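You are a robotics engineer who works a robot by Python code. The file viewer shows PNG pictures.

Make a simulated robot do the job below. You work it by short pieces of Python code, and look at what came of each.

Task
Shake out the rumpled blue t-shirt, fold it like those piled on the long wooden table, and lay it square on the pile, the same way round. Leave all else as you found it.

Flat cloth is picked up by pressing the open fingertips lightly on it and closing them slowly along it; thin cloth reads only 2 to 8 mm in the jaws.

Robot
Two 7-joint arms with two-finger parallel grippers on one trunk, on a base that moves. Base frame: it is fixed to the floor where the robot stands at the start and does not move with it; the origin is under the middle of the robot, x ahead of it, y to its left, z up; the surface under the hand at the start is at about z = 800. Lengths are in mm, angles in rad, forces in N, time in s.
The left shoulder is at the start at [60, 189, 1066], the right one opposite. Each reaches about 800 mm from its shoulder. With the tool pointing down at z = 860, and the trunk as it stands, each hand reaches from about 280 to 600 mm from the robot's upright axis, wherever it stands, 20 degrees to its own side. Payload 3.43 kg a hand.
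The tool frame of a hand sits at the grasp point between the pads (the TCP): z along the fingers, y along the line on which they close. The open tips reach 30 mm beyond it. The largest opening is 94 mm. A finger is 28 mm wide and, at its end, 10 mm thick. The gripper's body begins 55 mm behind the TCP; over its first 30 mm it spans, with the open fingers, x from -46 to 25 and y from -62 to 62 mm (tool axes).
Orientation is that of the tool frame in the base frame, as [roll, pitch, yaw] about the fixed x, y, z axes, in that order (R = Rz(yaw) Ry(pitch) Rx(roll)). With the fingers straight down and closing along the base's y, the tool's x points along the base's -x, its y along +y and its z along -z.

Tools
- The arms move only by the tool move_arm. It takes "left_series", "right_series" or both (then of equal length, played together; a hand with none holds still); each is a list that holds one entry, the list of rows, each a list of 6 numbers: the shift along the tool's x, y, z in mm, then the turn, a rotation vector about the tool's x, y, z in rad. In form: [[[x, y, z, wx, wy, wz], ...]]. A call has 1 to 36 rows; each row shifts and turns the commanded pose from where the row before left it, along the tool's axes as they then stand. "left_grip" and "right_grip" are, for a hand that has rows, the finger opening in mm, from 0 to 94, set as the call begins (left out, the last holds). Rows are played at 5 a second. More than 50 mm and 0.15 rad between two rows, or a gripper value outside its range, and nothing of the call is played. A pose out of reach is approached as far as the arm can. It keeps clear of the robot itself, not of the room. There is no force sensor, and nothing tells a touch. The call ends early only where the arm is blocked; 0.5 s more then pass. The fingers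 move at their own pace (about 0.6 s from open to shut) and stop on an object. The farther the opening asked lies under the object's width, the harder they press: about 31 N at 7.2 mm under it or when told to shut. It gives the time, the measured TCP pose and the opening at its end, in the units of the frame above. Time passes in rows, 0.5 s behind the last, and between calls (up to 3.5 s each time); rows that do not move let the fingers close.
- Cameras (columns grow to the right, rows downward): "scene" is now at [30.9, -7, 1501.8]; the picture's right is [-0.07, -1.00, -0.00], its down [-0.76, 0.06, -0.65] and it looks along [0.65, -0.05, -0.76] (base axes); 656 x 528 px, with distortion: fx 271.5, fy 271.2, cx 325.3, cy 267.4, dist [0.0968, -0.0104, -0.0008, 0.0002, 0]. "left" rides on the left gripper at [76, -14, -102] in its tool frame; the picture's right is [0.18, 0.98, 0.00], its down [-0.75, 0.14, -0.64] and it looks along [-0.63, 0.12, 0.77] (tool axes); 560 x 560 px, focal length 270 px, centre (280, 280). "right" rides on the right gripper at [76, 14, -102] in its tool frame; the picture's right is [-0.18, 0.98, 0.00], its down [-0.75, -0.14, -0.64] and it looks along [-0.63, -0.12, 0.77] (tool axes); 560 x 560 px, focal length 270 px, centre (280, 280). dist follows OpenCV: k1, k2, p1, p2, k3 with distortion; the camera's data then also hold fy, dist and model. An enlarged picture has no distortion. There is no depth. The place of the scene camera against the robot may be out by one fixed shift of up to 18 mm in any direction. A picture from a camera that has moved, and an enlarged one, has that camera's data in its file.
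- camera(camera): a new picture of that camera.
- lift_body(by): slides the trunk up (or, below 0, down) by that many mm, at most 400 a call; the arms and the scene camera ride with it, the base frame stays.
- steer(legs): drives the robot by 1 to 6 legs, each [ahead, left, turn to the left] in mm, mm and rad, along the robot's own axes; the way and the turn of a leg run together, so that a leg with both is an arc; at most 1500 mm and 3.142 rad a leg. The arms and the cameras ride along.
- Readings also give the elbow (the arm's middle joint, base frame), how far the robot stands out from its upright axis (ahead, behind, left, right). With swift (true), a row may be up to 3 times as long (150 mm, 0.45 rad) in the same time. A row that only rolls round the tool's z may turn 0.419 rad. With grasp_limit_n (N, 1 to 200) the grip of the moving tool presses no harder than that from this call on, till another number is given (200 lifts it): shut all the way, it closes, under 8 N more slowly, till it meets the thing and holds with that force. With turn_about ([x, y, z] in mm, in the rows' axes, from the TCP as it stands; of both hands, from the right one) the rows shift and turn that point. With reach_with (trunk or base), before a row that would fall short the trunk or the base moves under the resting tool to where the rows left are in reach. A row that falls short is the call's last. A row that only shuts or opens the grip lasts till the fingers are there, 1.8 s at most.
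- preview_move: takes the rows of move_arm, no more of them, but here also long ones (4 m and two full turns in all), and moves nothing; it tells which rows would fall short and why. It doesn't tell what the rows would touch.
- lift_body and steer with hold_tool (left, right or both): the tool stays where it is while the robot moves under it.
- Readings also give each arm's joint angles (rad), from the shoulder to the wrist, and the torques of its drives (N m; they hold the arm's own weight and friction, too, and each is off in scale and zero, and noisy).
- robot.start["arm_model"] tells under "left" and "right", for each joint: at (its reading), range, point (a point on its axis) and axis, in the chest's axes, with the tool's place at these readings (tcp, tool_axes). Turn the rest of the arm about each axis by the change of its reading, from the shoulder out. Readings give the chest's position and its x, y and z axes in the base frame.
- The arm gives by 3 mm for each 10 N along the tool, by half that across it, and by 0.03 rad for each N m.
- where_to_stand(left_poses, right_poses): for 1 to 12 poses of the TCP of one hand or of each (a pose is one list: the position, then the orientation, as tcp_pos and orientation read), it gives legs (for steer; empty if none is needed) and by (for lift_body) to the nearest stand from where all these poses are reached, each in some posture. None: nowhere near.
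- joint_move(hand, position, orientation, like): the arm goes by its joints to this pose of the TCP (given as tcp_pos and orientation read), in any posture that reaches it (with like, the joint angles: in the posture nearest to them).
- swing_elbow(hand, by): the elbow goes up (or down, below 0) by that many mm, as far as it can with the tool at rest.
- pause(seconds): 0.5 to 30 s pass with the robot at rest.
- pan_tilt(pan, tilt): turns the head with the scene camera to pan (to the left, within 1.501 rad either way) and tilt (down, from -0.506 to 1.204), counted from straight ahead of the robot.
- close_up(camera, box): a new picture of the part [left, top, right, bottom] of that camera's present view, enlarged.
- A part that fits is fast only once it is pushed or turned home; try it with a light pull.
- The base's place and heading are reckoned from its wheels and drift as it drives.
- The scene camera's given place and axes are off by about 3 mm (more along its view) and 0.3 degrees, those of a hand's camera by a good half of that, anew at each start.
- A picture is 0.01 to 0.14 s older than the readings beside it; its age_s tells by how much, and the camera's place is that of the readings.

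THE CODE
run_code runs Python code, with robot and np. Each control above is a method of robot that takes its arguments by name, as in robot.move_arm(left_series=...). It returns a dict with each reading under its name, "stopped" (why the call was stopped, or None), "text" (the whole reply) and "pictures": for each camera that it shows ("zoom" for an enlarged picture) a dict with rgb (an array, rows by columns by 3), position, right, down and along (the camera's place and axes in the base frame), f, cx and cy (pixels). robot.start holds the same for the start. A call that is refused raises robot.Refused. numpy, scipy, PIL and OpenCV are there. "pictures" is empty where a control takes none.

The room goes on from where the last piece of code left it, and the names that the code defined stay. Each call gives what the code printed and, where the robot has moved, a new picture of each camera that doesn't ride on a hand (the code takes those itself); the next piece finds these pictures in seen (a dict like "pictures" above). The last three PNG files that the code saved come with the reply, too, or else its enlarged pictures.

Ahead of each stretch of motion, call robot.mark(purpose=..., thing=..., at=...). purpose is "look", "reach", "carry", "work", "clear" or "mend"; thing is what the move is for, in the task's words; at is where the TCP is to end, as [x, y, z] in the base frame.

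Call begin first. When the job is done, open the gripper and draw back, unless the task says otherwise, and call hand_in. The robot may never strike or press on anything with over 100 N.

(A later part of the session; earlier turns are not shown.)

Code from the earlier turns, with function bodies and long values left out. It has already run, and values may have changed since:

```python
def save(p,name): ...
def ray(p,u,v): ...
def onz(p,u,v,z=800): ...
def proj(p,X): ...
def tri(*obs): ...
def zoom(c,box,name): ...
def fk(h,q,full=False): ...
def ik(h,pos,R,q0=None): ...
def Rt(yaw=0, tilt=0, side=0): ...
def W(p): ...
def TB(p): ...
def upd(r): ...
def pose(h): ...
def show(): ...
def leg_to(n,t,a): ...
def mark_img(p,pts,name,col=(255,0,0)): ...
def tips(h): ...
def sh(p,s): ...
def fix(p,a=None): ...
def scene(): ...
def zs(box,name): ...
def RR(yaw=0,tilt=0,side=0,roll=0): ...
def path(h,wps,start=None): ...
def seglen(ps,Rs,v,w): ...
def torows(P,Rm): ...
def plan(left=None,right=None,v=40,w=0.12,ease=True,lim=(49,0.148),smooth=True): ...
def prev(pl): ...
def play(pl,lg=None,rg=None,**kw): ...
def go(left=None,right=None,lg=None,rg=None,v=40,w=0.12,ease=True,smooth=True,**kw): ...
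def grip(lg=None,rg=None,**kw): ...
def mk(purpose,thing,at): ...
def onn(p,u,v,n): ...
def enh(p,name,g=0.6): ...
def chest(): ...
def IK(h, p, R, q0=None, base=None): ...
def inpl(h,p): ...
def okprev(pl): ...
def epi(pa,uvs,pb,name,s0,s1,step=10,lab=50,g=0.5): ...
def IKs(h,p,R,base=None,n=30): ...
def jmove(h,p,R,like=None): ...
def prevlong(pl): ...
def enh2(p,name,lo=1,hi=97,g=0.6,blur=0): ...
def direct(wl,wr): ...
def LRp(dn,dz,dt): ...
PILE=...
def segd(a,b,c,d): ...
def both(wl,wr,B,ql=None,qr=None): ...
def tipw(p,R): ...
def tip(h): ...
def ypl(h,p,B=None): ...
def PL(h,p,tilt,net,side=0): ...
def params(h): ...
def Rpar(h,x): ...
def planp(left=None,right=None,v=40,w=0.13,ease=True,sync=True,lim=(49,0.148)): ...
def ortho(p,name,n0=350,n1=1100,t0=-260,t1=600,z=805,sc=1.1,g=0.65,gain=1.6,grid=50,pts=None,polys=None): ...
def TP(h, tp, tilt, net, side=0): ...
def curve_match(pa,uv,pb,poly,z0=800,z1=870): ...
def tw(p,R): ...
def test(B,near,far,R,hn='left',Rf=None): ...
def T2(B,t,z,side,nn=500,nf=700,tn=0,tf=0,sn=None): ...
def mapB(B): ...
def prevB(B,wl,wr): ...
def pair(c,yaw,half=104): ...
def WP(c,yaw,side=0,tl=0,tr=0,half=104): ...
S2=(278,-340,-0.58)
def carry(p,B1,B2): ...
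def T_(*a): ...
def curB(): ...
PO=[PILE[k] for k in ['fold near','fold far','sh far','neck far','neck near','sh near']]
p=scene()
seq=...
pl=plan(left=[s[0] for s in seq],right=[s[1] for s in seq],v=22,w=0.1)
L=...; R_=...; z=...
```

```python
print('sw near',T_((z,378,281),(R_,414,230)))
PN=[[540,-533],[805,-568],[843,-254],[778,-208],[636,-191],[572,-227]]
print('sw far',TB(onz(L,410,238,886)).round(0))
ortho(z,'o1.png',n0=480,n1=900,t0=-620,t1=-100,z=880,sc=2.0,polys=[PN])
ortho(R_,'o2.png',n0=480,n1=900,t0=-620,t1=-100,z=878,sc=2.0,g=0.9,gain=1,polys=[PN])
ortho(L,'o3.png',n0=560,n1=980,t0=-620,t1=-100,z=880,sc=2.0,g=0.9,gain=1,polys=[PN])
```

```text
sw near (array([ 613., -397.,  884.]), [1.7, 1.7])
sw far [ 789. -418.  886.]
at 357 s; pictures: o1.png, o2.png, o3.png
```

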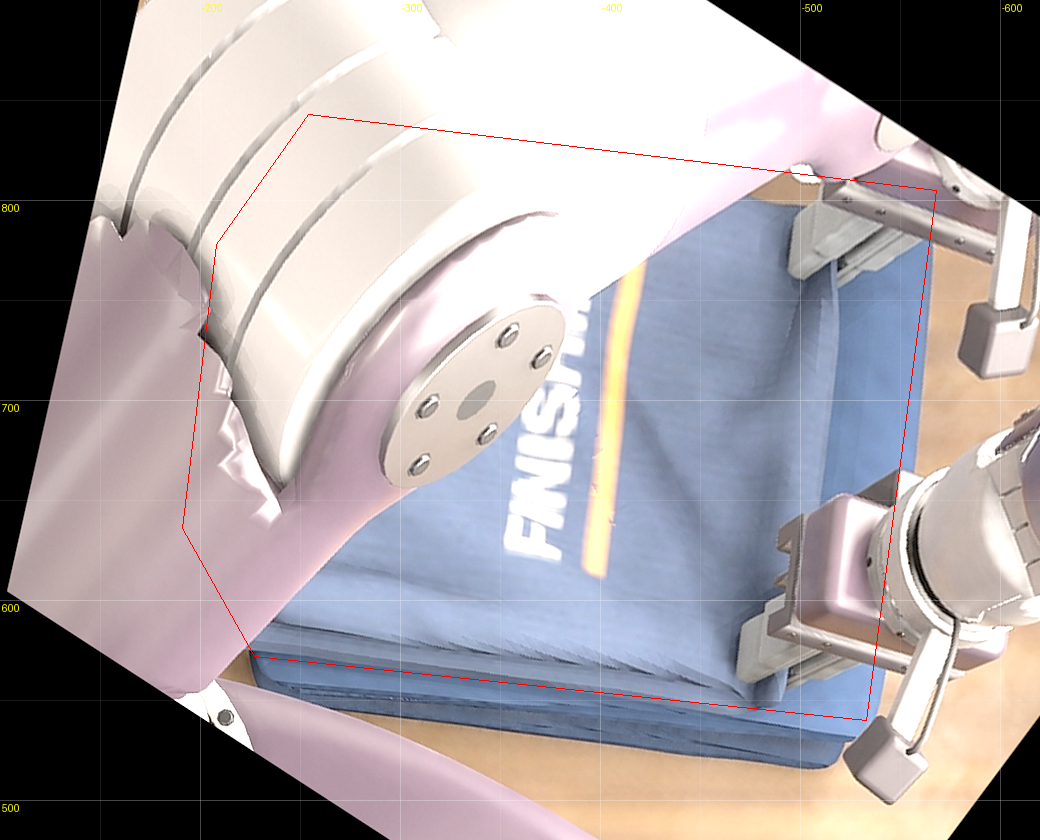

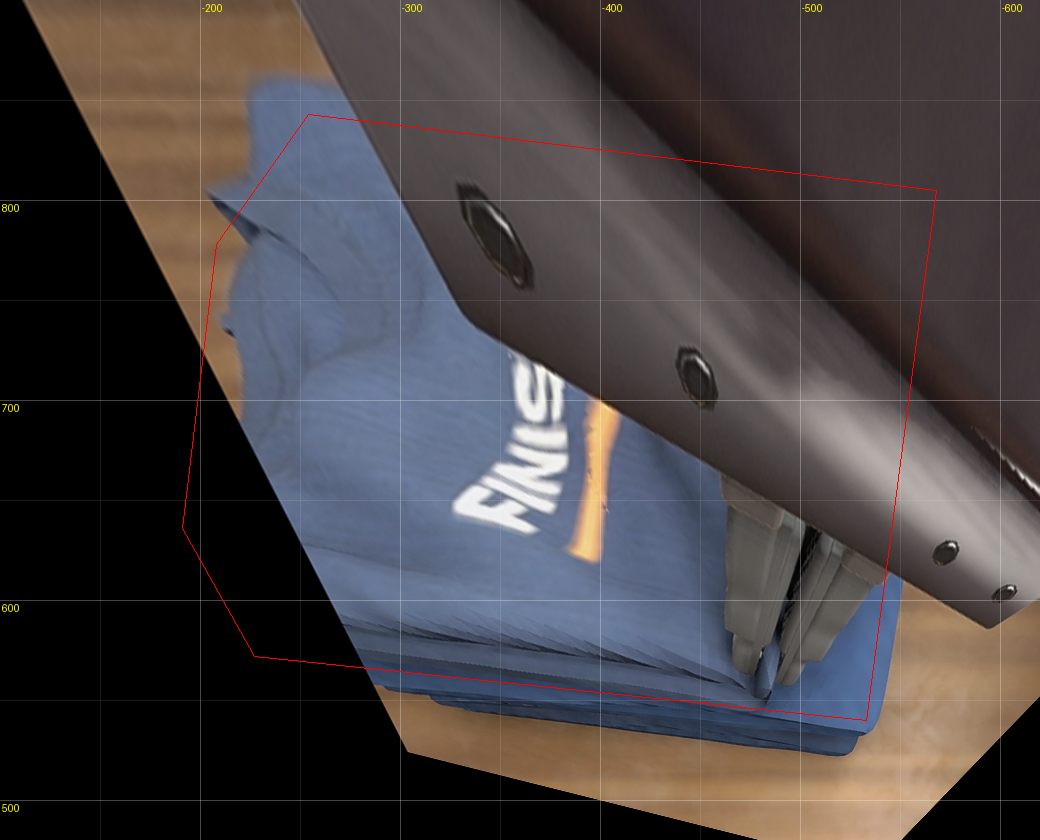

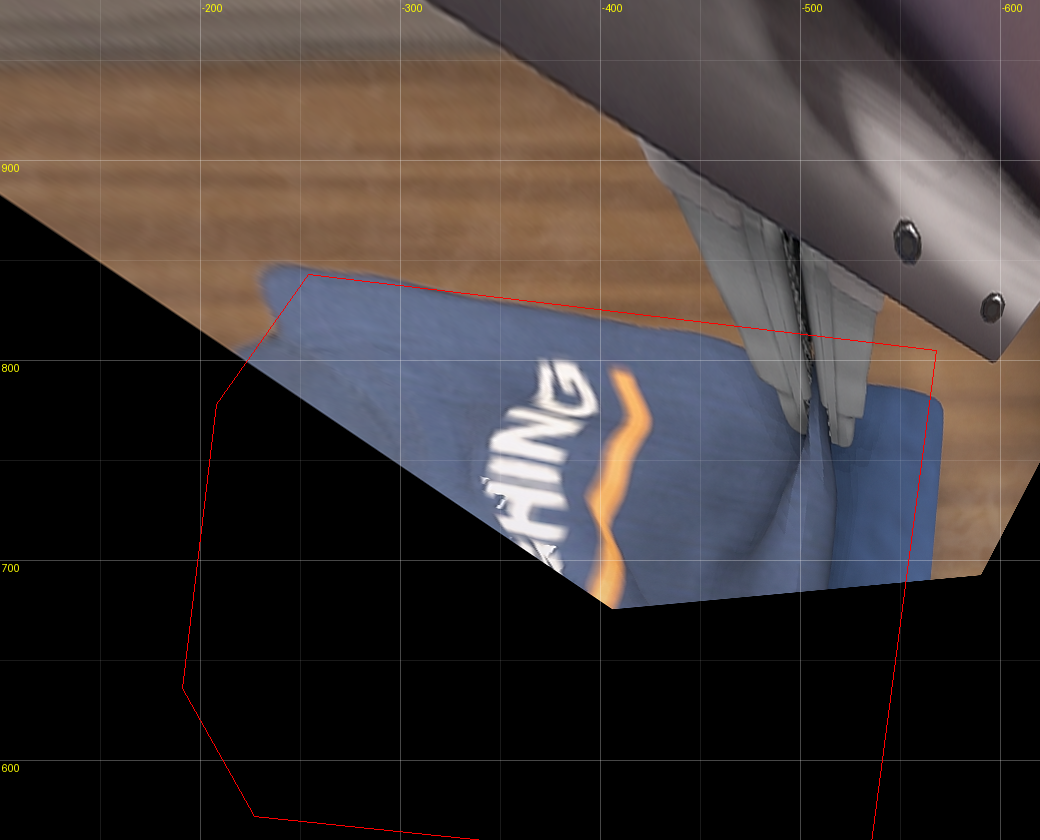

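```python
seq=[WP([673,-506,871],-0.118,0.37,0.12,half=103)]
pl=plan(left=[s[0] for s in seq],right=[s[1] for s in seq],v=8,w=0.05,ease=False)
if okprev(pl):
    mk('carry','folded blue t-shirt',seq[-1][0][0])
    play(pl,lg=0,rg=0); show()
    L=robot.camera(camera='left')['pictures']['left']; enh(L,'l.png',0.8)
    R_=robot.camera(camera='right')['pictures']['right']; enh(R_,'r.png',0.8)
    pL,RL=pose('left'); pR,RRr=pose('right'); pL=TB(pL); pR=TB(pR)
    wl=[(pL+[-6,-10,26],RR(-0.118,0.2,0.28)),(pL+[-15,10,80],RR(-0.118,0.15,0.1)),([760,-400,1040],RR(-0.2,0.05,0))]
    wr=[(pR+[-3,-14,26],RR(-0.118,0.1,0.36)),(pR+[-15,-15,80],RR(-0.118,0.05,0.15)),([545,-540,1040],RR(-0.25,0,0))]
    pl=plan(left=wl,right=wr,v=35); okprev(pl)
```

```text
2 rows: every row is in reach
left [ 770.8 -527.9  898.6] z [ 0.15  0.35 -0.92] y [0.07 0.93 0.36] w 7.6 q [-0.33  1.11  0.46  0.9  -0.44  0.91  1.13]
right [ 570.7 -504.5  899.1] z [ 0.04  0.36 -0.93] y [0.11 0.93 0.36] w 7.9 q [-0.42  0.5   1.11  1.27  0.94  0.46 -0.93]
base [ 279.6 -333.8    0. ] -0.573 chest z 1244.6 t 358.2
8 rows: every row is in reach
at 358 s; pictures: scene, l.png, r.png
```

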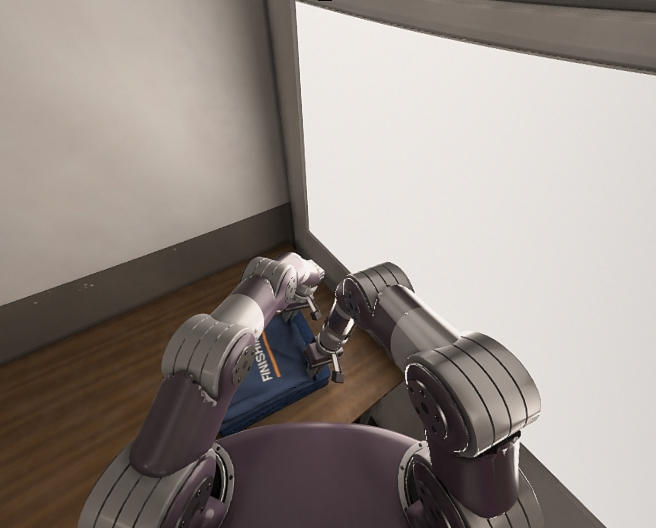

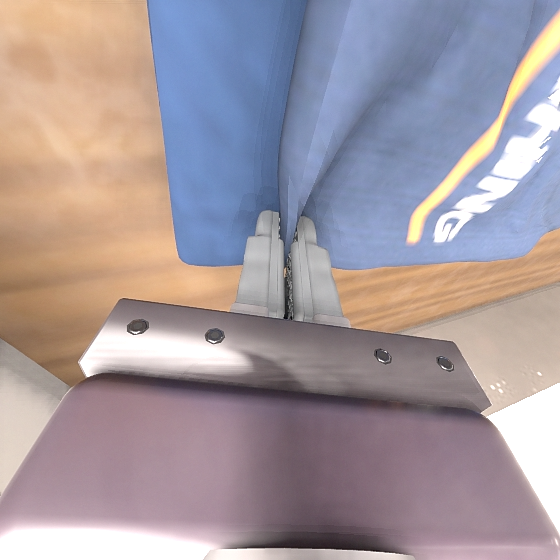

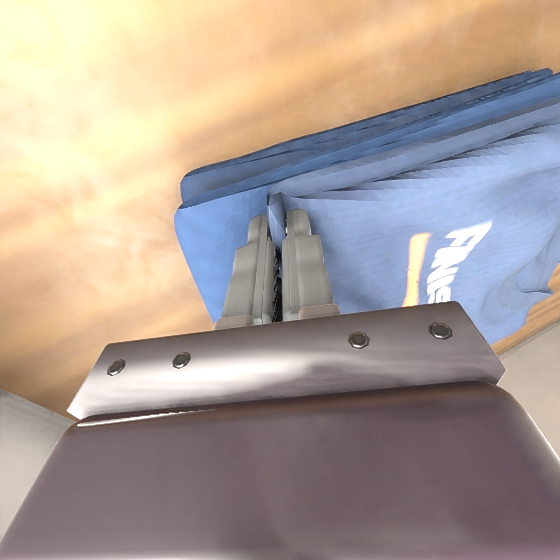

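```python
wl=[(pL+[-6,-10,26],RR(-0.118,0.2,0.28)),(pL+[-12,5,85],RR(-0.118,0.18,0.1)),([775,-330,1050],RR(-0.1,0.05,0)),([745,-100,1060],RR(0.1,0,0))]
wr=[(pR+[-3,-14,26],RR(-0.118,0.1,0.36)),(pR+[-12,-20,85],RR(-0.118,0.05,0.18)),([545,-550,1040],RR(-0.25,0,0)),([530,-570,1060],RR(-0.35,0,0))]
pl=plan(left=wl,right=wr,v=42)
if okprev(pl):
    mk('clear','folded blue t-shirt',wl[-1][0])
    grip(lg=28,rg=28)
    play(pl,lg=40,rg=40); show()
    L=robot.camera(camera='left')['pictures']['left']; R_=robot.camera(camera='right')['pictures']['right']; enh(R_,'r.png',0.8)
    z=zs([170,300,350,450],'z.png'); enh(z,'z.png',0.8)
    ortho(z,'o1.png',n0=480,n1=900,t0=-620,t1=-100,z=878,sc=2.0,g=0.8,gain=1.2,polys=[PN])
```

```text
14 rows: every row is in reach
left [ 746.7 -100.3 1059.4] z [-0. -0. -1.] y [-0.1  1.  -0. ] w 39.5 q [ 0.91  0.16  0.68  1.78  0.    0.52 -0.24]
right [ 529.2 -570.  1060.7] z [ 0.01 -0.   -1.  ] y [0.34 0.94 0.  ] w 40.0 q [-0.43  0.16  0.57  1.97  0.    0.43  0.2 ]
base [ 279.6 -333.8    0. ] -0.573 chest z 1243.6 t 362.5
at 363 s; pictures: scene, r.png, z.png, o1.png
```

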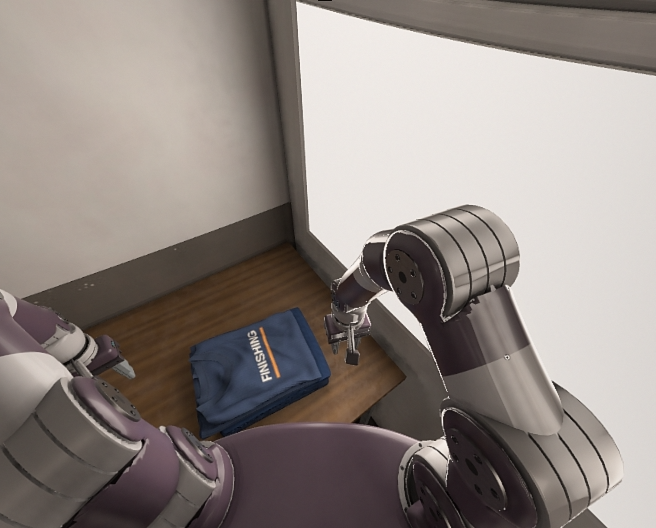

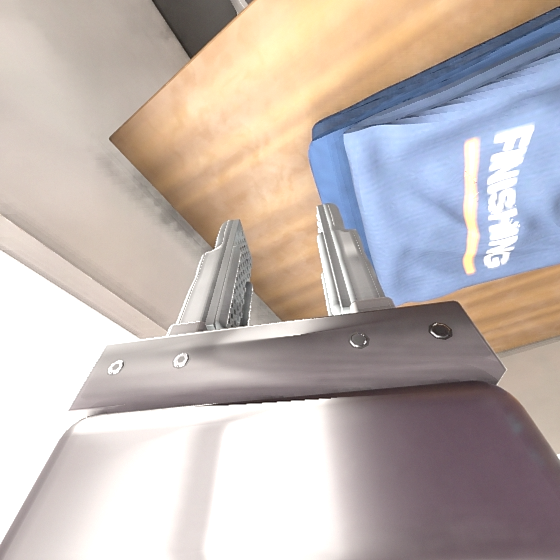

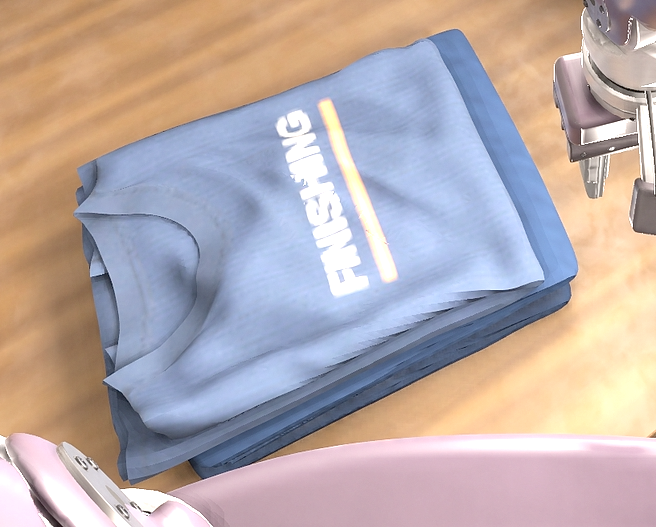

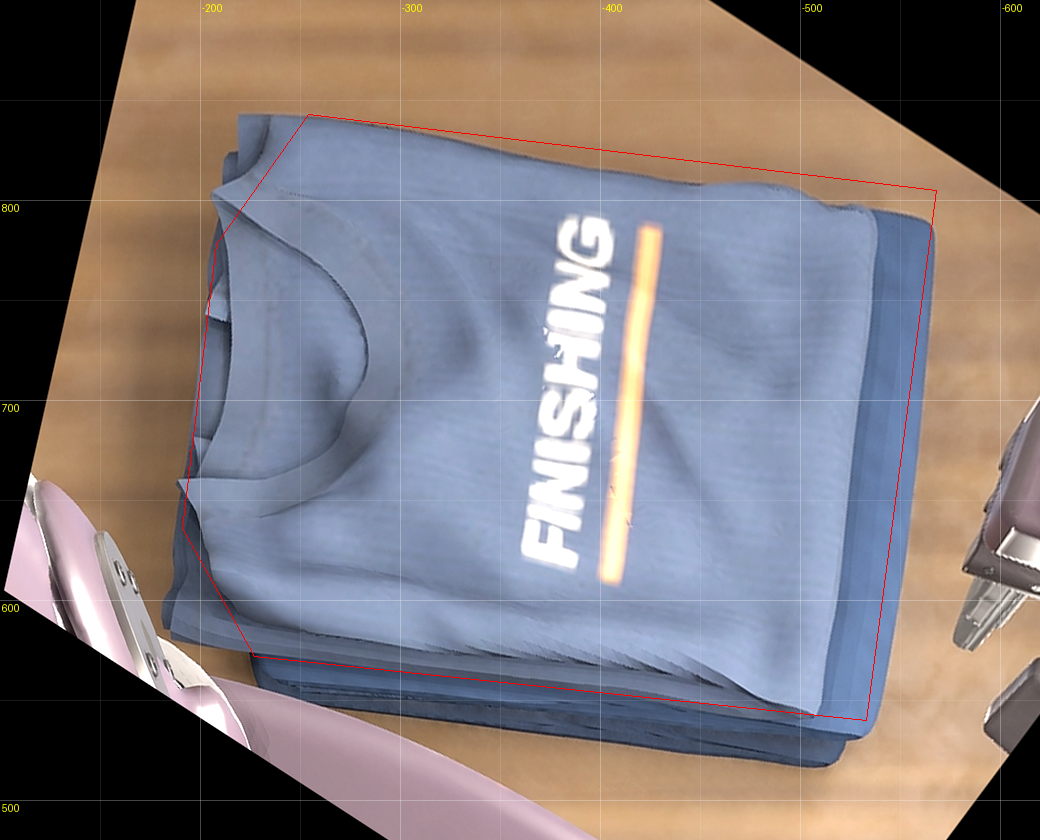

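```python
enh(L,'l.png',0.8)
zr=zoom('right',[290,20,560,320],'zr.png'); enh(zr,'zr.png',1.2)
ortho(L,'o2.png',n0=480,n1=900,t0=-620,t1=-100,z=872,sc=2.0,g=0.9,gain=1,polys=[PN])
```

```text
at 363 s; pictures: l.png, zr.png, o2.png
```

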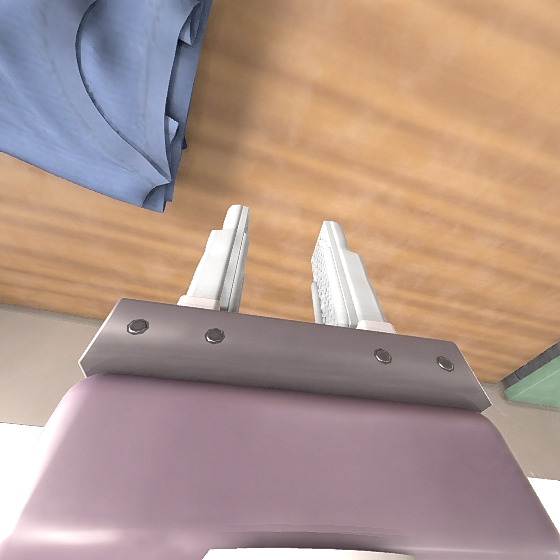

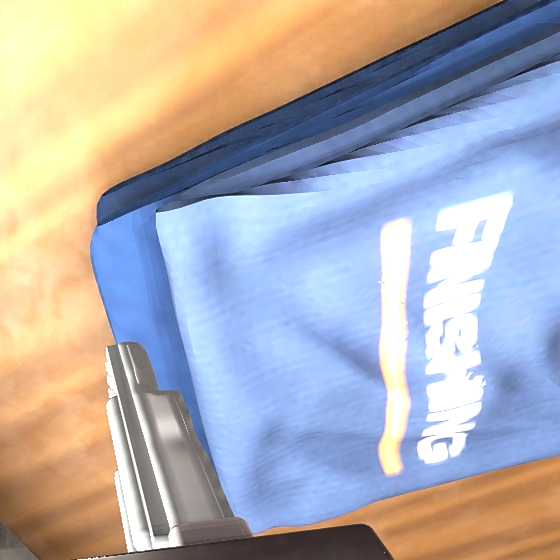

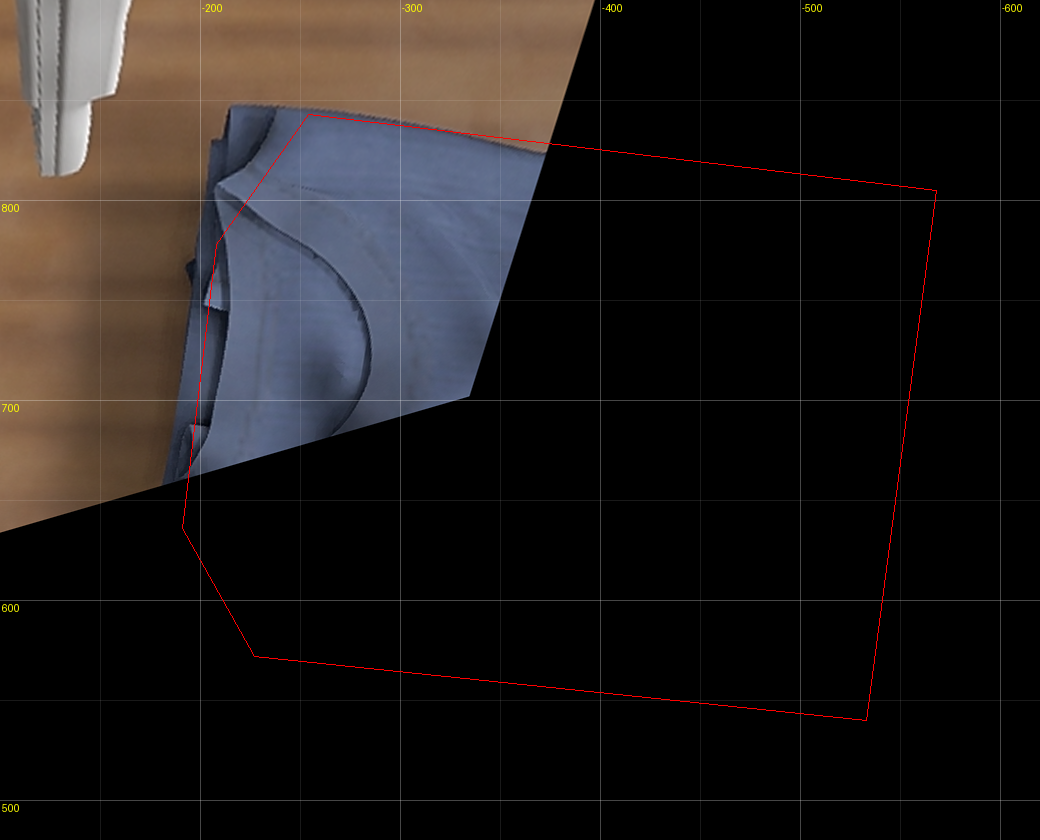

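```python
print('pkt fold near',T_((z,541,283),(zr,157,211)))
print('pile fold near',T_((z,577,275),(zr,95,227)))
print('sw near',T_((z,390,282),(zr,397,220)),'sw far',T_((z,324,100),(zr,392,474)))
print('neck far',T_((z,74,213),(L,170,181)),'hem far',T_((z,77,168),(L,163,212)),'sh far',T_((z,98,158),(L,142,206)))
print('scoop',T_((z,199,255),(L,77,40)))
for k,(u,v),zz in [('pkt fold far',(428,39),880),('pile fold far',(458,30),852),('hem near',(122,479),866),('hem near2',(133,483),866),('neck near',(104,381),880),('pile sh near',(190,461),852),('pile sh near b',(200,475),852)]:
    print(k,TB(onz(z,u,v,zz)).round(0))
```

```text
pkt fold near (array([ 544., -505.,  870.]), [0.4, 0.4])
pile fold near (array([ 539., -537.,  852.]), [0.5, 0.5])
sw near (array([ 607., -403.,  880.]), [0.4, 0.4]) sw far (array([ 784., -426.,  883.]), [0.2, 0.2])
neck far (array([ 804., -206.,  877.]), [0.3, 0.3]) hem far (array([ 851., -217.,  864.]), [0.4, 0.4]) sh far (array([ 844., -237.,  874.]), [0.2, 0.2])
scoop (array([ 711., -281.,  877.]), [1.5, 1.5])
pkt fold far [ 792. -536.  880.]
pile fold far [ 802. -572.  852.]
hem near [ 592. -179.  866.]
hem near2 [ 585. -185.  866.]
neck near [ 658. -190.  880.]
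pile sh near [ 581. -221.  852.]
pile sh near b [ 568. -224.  852.]
at 363 s; pictures: none, as the robot has not moved
```

```python
yw=-0.124
wl=[([775,-380,1020],RR(-0.05)),([770,-515,950],RR(yw)),([769,-527,915],RR(yw))]
wr=[([552,-535,1010],RR(-0.25)),([569,-505,950],RR(yw)),([570,-502,915],RR(yw))]
pl=plan(left=wl,right=wr,v=44,w=0.14)
if okprev(pl):
    mk('mend','folded blue t-shirt',[769,-527,893])
    play(pl,lg=40,rg=40); show()
    L=robot.camera(camera='left')['pictures']['left']; R_=robot.camera(camera='right')['pictures']['right']
    enh(R_,'r.png',0.9)
    ortho(L,'o1.png',n0=700,n1=860,t0=-610,t1=-440,z=865,sc=4.5,g=0.9,gain=1,grid=10)
    ortho(R_,'o2.png',n0=500,n1=660,t0=-580,t1=-410,z=865,sc=4.5,g=0.9,gain=1,grid=10)
```

```text
12 rows: every row is in reach
left [ 770.4 -525.5  915.3] z [-0.  0. -1.] y [0.12 0.99 0.  ] w 39.5 q [-0.18  0.9   0.54  1.13  0.    0.57  0.63]
right [ 569.1 -502.   914.2] z [-0.  0. -1.] y [0.13 0.99 0.  ] w 40.0 q [-0.65  0.63  0.68  1.64  0.01  0.19  0.19]
base [ 279.6 -333.8    0. ] -0.573 chest z 1244.0 t 365.5
at 366 s; pictures: scene, r.png, o1.png, o2.png
```

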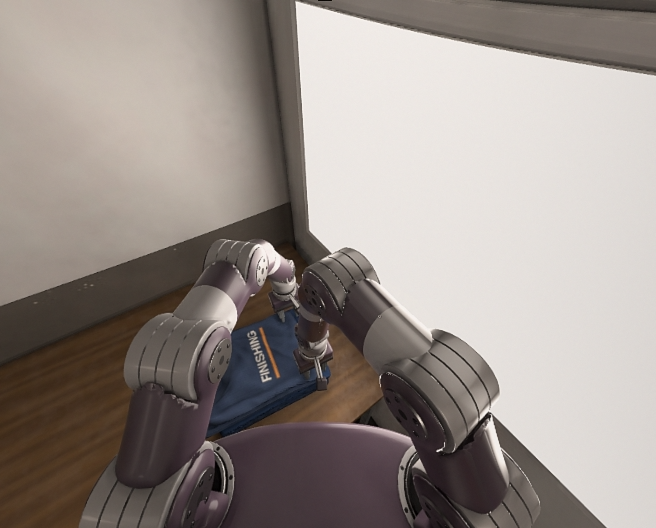

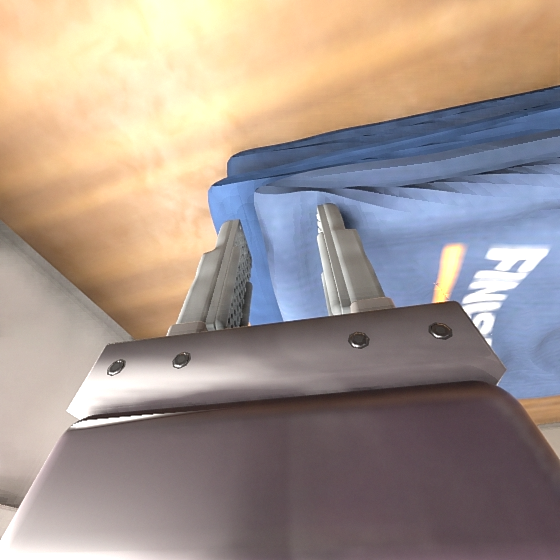

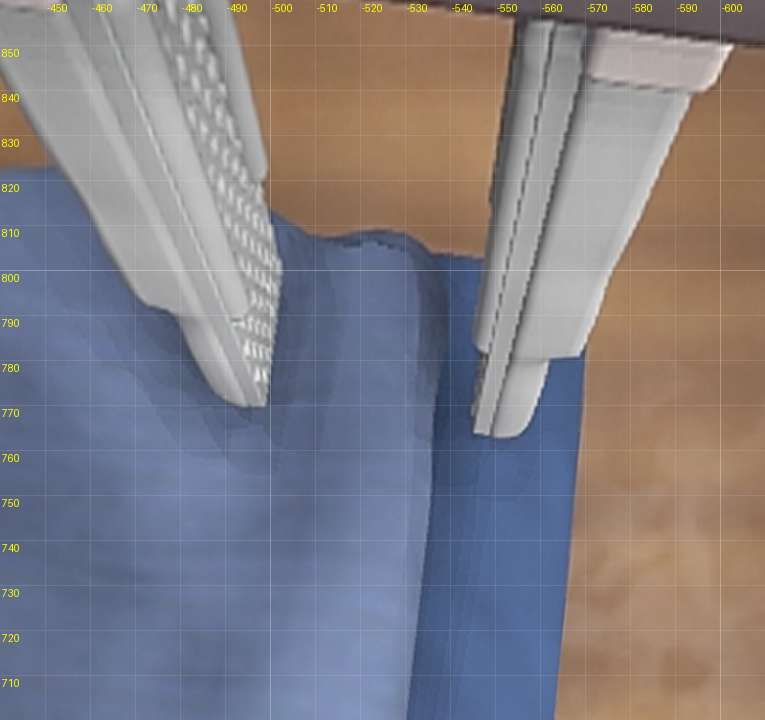

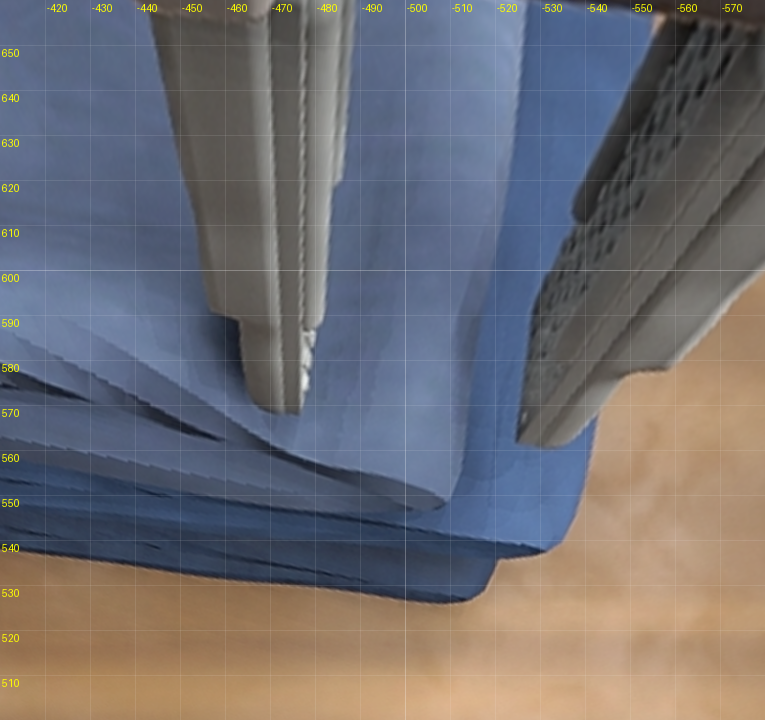

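```python
pl=plan(left=[([771,-526.5,893],RR(yw))],right=[([570,-503,893],RR(yw))],v=12,ease=False)
play(pl); show()
L=robot.camera(camera='left')['pictures']['left']; enh(L,'l.png',0.9)
R_=robot.camera(camera='right')['pictures']['right']; enh(R_,'r.png',0.9)
```

```text
left [ 769.6 -527.3  896.7] z [ 0.  0. -1.] y [0.13 0.99 0.  ] w 39.5 q [-0.18  0.96  0.53  1.09 -0.    0.56  0.63]
right [ 568.6 -503.1  896.9] z [-0.  0. -1.] y [0.12 0.99 0.  ] w 39.8 q [-0.64  0.69  0.69  1.6   0.02  0.16  0.16]
base [ 279.6 -333.8    0. ] -0.573 chest z 1244.1 t 366.4
at 366 s; pictures: scene, l.png, r.png
```

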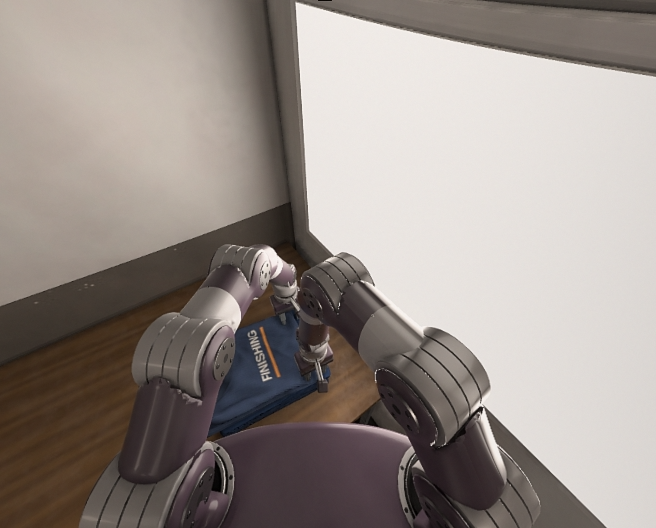

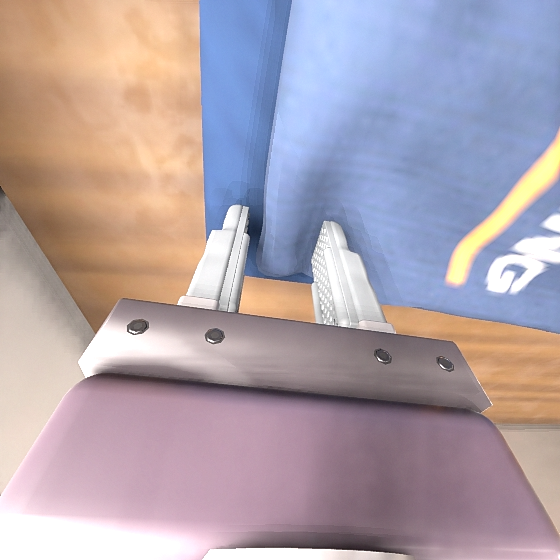

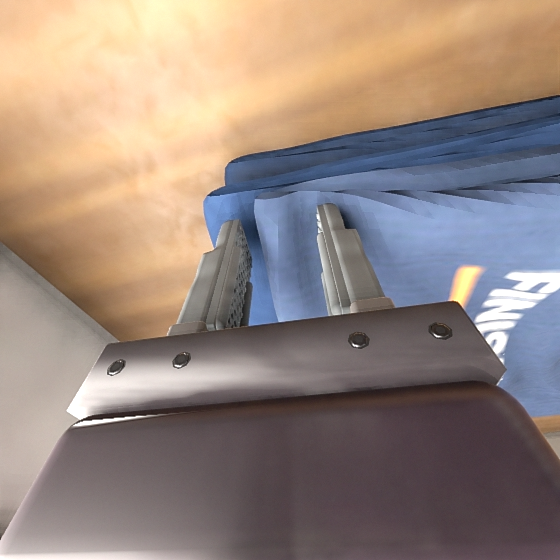

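```python
grip(lg=0,rg=0,grasp_limit_n=28); show()
L=robot.camera(camera='left')['pictures']['left']; enh(L,'l.png',0.9)
R_=robot.camera(camera='right')['pictures']['right']; enh(R_,'r.png',0.9)
z2=zs([170,300,350,450],'z.png')
ortho(z2,'o1.png',n0=480,n1=900,t0=-620,t1=-100,z=878,sc=2.0,g=0.8,gain=1.2,polys=[PN])
```

```text
left [ 770.7 -526.5  897.3] z [-0.  0. -1.] y [0.13 0.99 0.  ] w 6.0 q [-0.18  0.96  0.53  1.09 -0.01  0.56  0.64]
right [ 570.  -500.7  897.6] z [-0.  0. -1.] y [0.12 0.99 0.  ] w 6.3 q [-0.64  0.7   0.69  1.59  0.01  0.17  0.18]
base [ 279.6 -333.7    0. ] -0.573 chest z 1244.5 t 367.1
at 367 s; pictures: scene, r.png, z.png, o1.png
```

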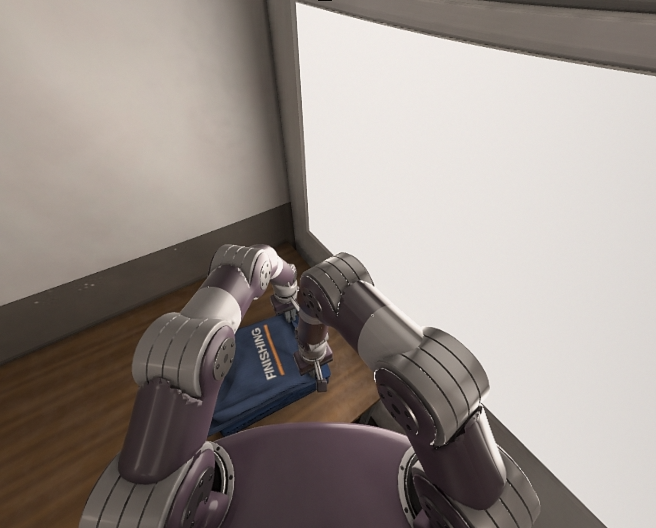

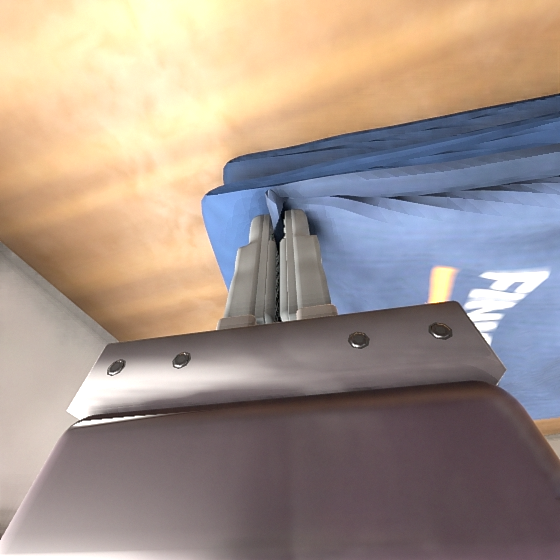

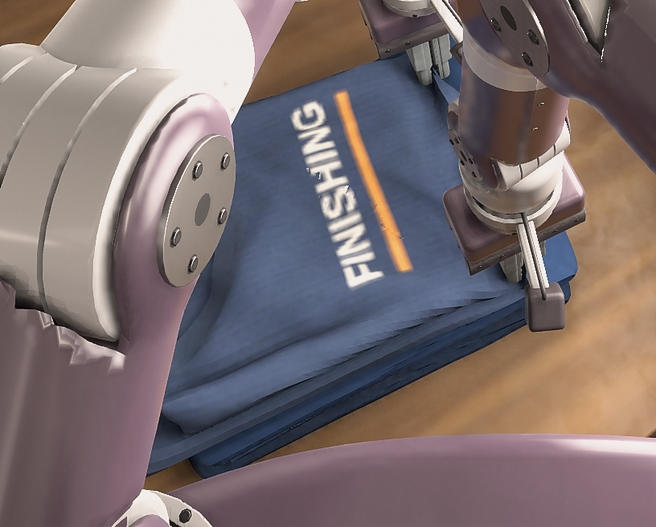

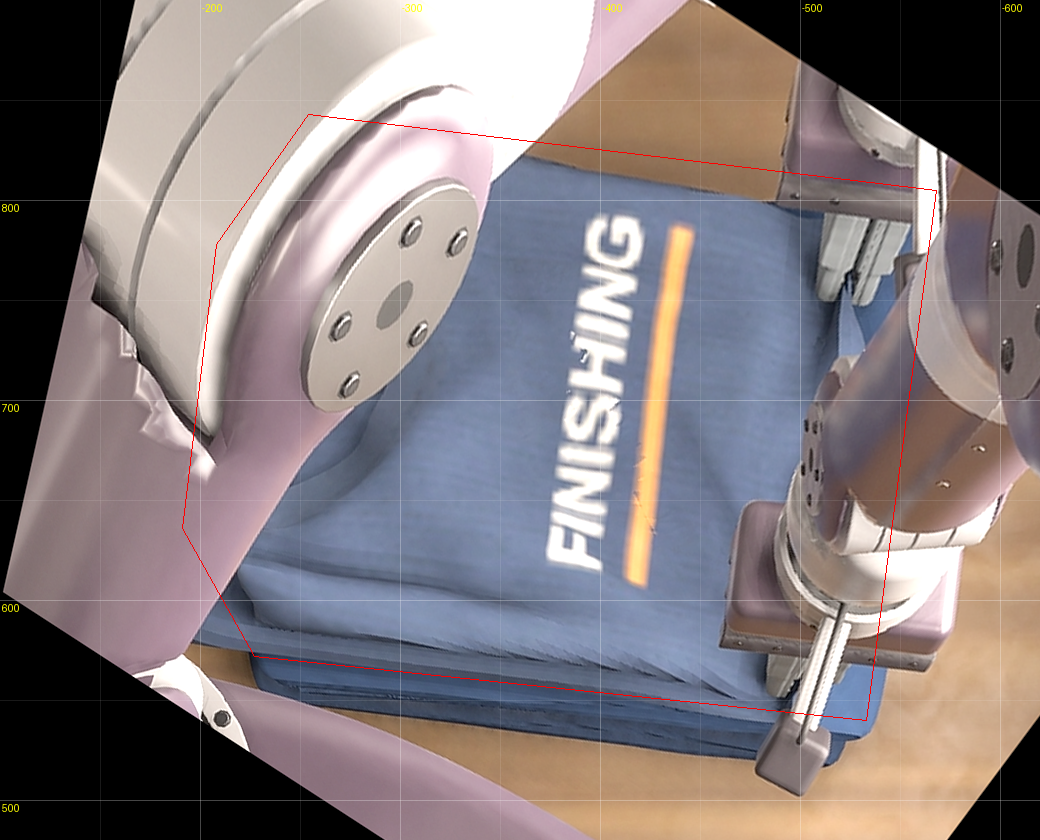

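```python
wl=[tw([770,-532,875],RR(yw,0.03,0.1)),tw([768,-542,873],RR(yw,0.06,0.25))]
wr=[tw([569.5,-507,875],RR(yw,0,0.1)),tw([568,-518,873],RR(yw,0,0.25))]
pl=plan(left=wl,right=wr,v=10,w=0.08)
if okprev(pl):
    mk('mend','folded blue t-shirt',wl[-1][0])
    play(pl,lg=0,rg=0,grasp_limit_n=200); show()
    L=robot.camera(camera='left')['pictures']['left']; enh(L,'l.png',0.9)
    R_=robot.camera(camera='right')['pictures']['right']; enh(R_,'r.png',0.9)
    z2=zs([170,300,350,450],'z.png')
    ortho(z2,'o1.png',n0=480,n1=900,t0=-620,t1=-100,z=878,sc=2.0,g=0.8,gain=1.2,polys=[PN])
```

```text
5 rows: every row is in reach
left [ 764.5 -549.7  898.8] z [ 0.09  0.24 -0.97] y [0.1  0.96 0.25] w 5.7 q [-0.32  1.11  0.42  0.93 -0.3   0.83  1.  ]
right [ 566.9 -526.9  898.3] z [ 0.03  0.24 -0.97] y [0.12 0.96 0.25] w 6.2 q [-0.42  0.52  1.02  1.36  0.82  0.34 -0.82]
base [ 279.6 -333.8    0. ] -0.573 chest z 1246.4 t 368.5
at 368 s; pictures: scene, r.png, z.png, o1.png
```

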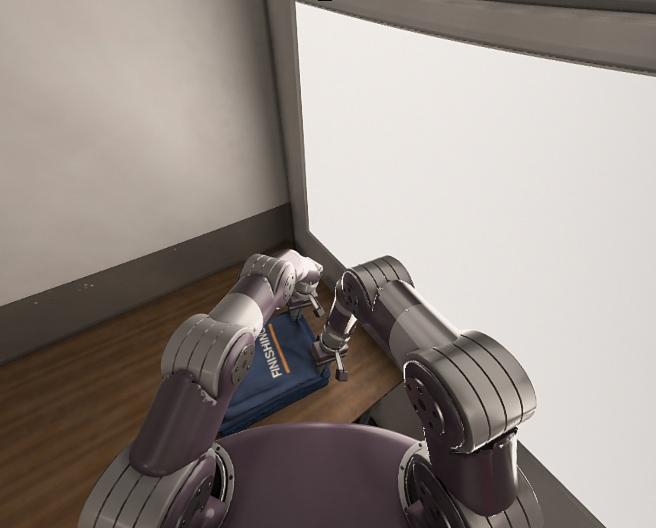

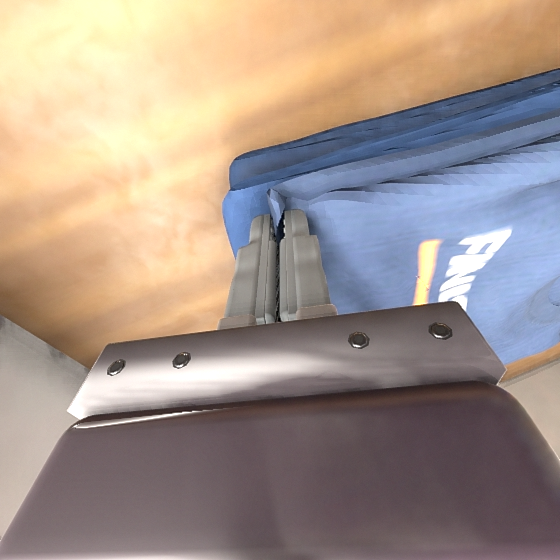

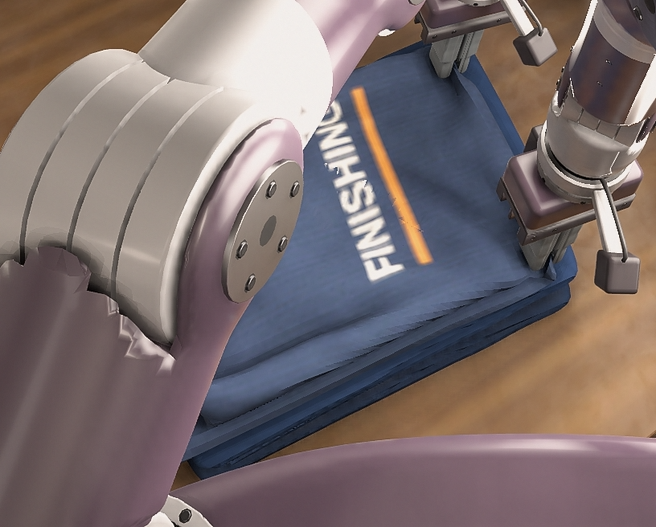

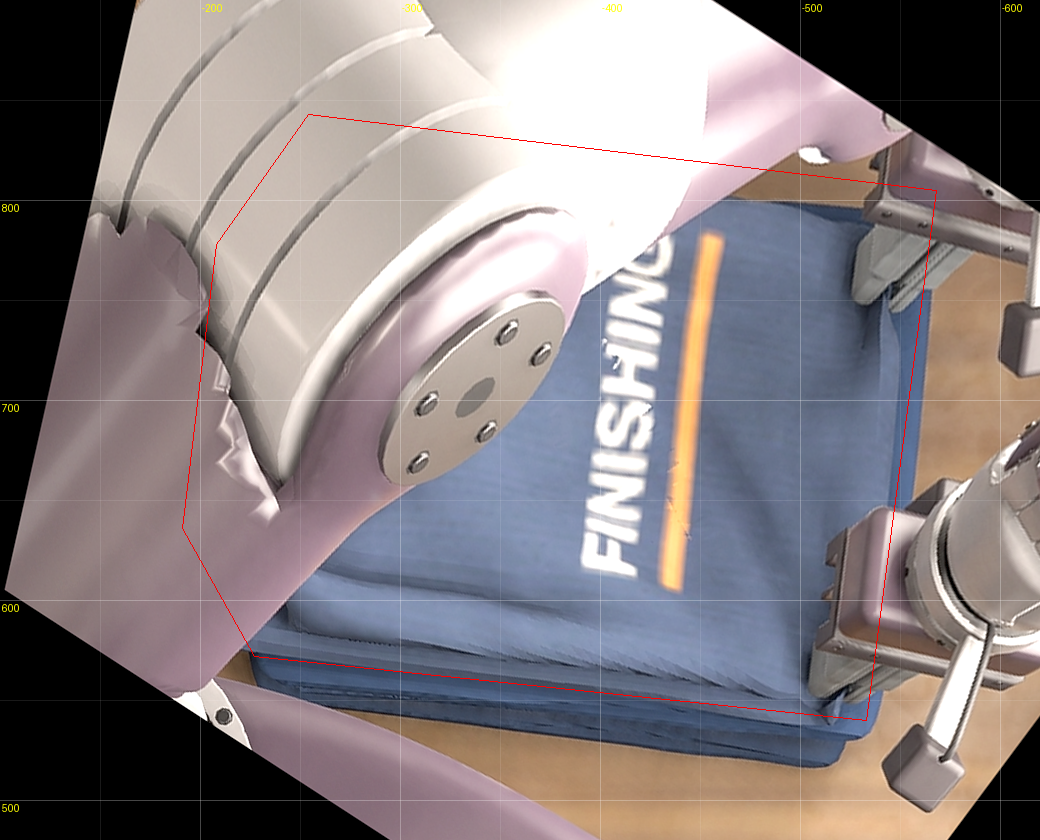

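```python
pL=TB(pose('left')[0]); pR=TB(pose('right')[0])
wl=[(pL+[-3,-7,28],RR(yw,0.12,0.2)),(pL+[-6,8,85],RR(yw,0.15,0.05)),([775,-330,1050],RR(-0.1,0.05,0)),([745,-100,1060],RR(0.1,0,0))]
wr=[(pR+[-2,-9,28],RR(yw,0,0.24)),(pR+[-10,-15,85],RR(yw,0,0.12)),([540,-555,1040],RR(-0.25,0,0)),([515,-575,1060],RR(-0.35,0,0))]
pl=plan(left=wl,right=wr,v=42)
if okprev(pl):
    mk('clear','folded blue t-shirt',wl[-1][0])
    grip(lg=30,rg=30)
    play(pl,lg=50,rg=50); show()
    L=robot.camera(camera='left')['pictures']['left']; R_=robot.camera(camera='right')['pictures']['right']; enh(R_,'r.png',0.9)
    z=zs([170,300,350,450],'z.png'); enh(z,'z.png',0.9)
    ortho(z,'o1.png',n0=480,n1=900,t0=-620,t1=-100,z=872,sc=2.0,g=0.8,gain=1.2,polys=[PN])
```

```text
14 rows: every row is in reach
left [ 744.1 -101.1 1059.2] z [ 0.   -0.01 -1.  ] y [-0.1   1.   -0.01] w 49.9 q [ 0.91  0.17  0.66  1.81  0.01  0.51 -0.25]
right [ 516.6 -575.1 1060.8] z [ 0. -0. -1.] y [ 0.34  0.94 -0.  ] w 50.0 q [-0.4   0.11  0.62  1.99 -0.    0.42  0.18]
base [ 279.6 -333.8    0. ] -0.573 chest z 1245.3 t 374.0
at 374 s; pictures: scene, r.png, z.png, o1.png
```

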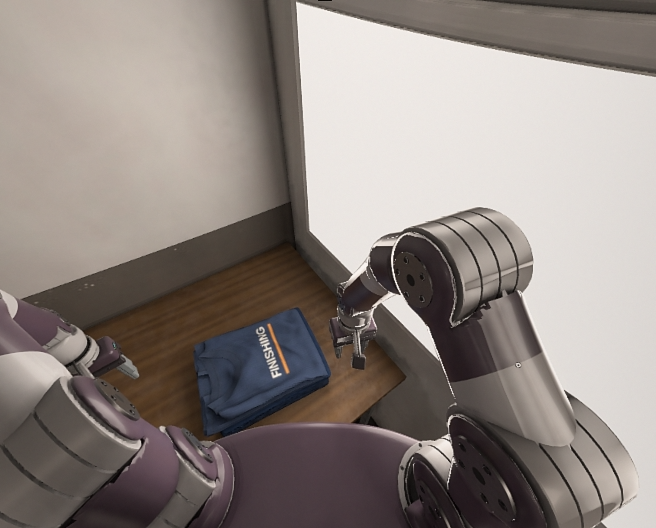

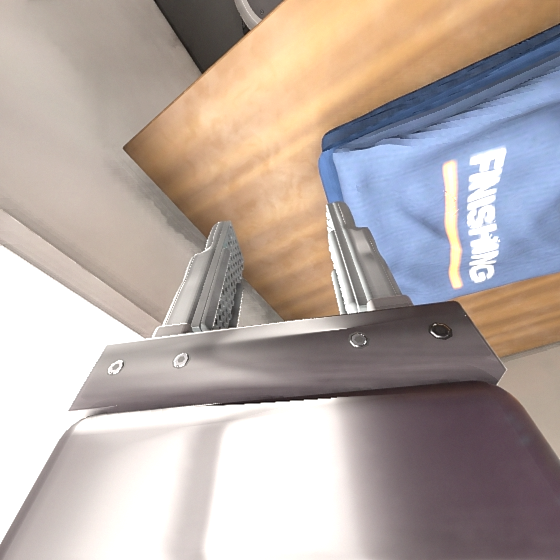

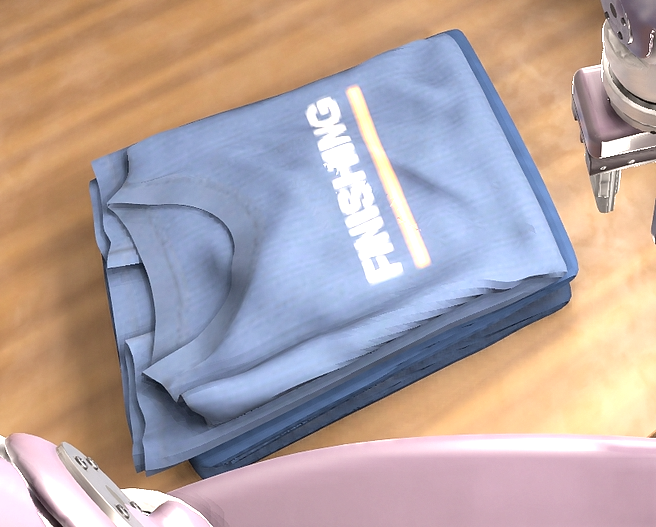

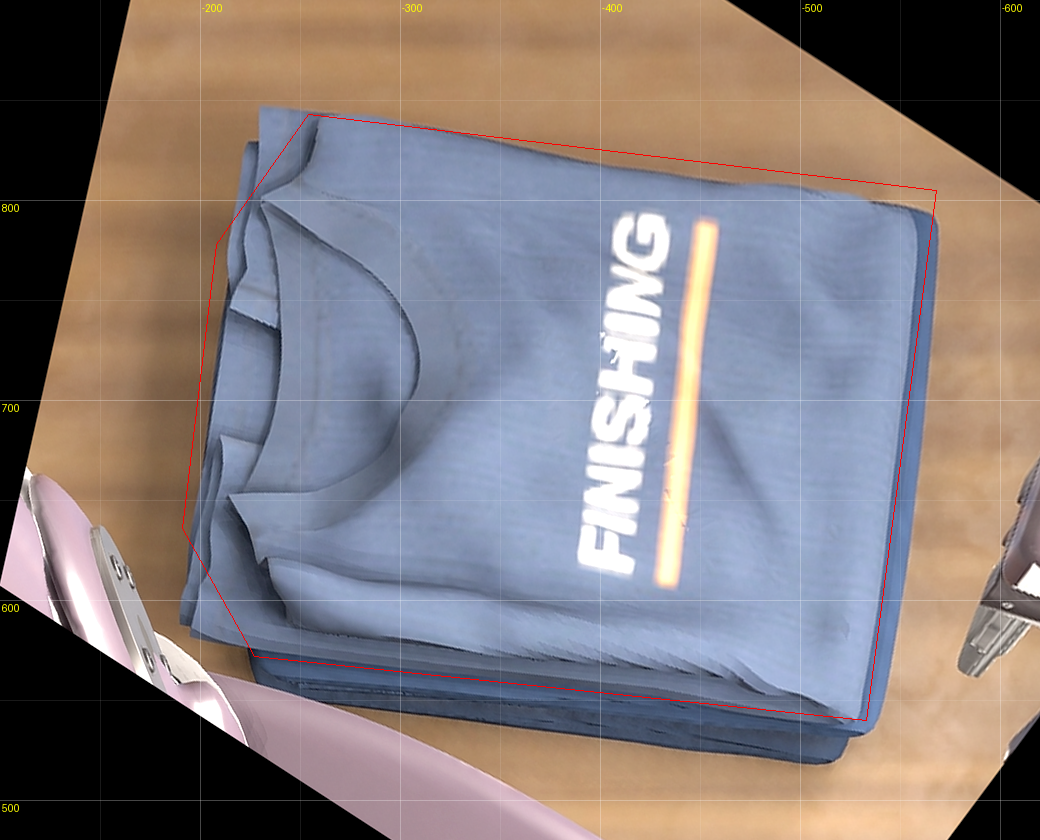

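Request:
hand_in()

```text
Handed in.
```

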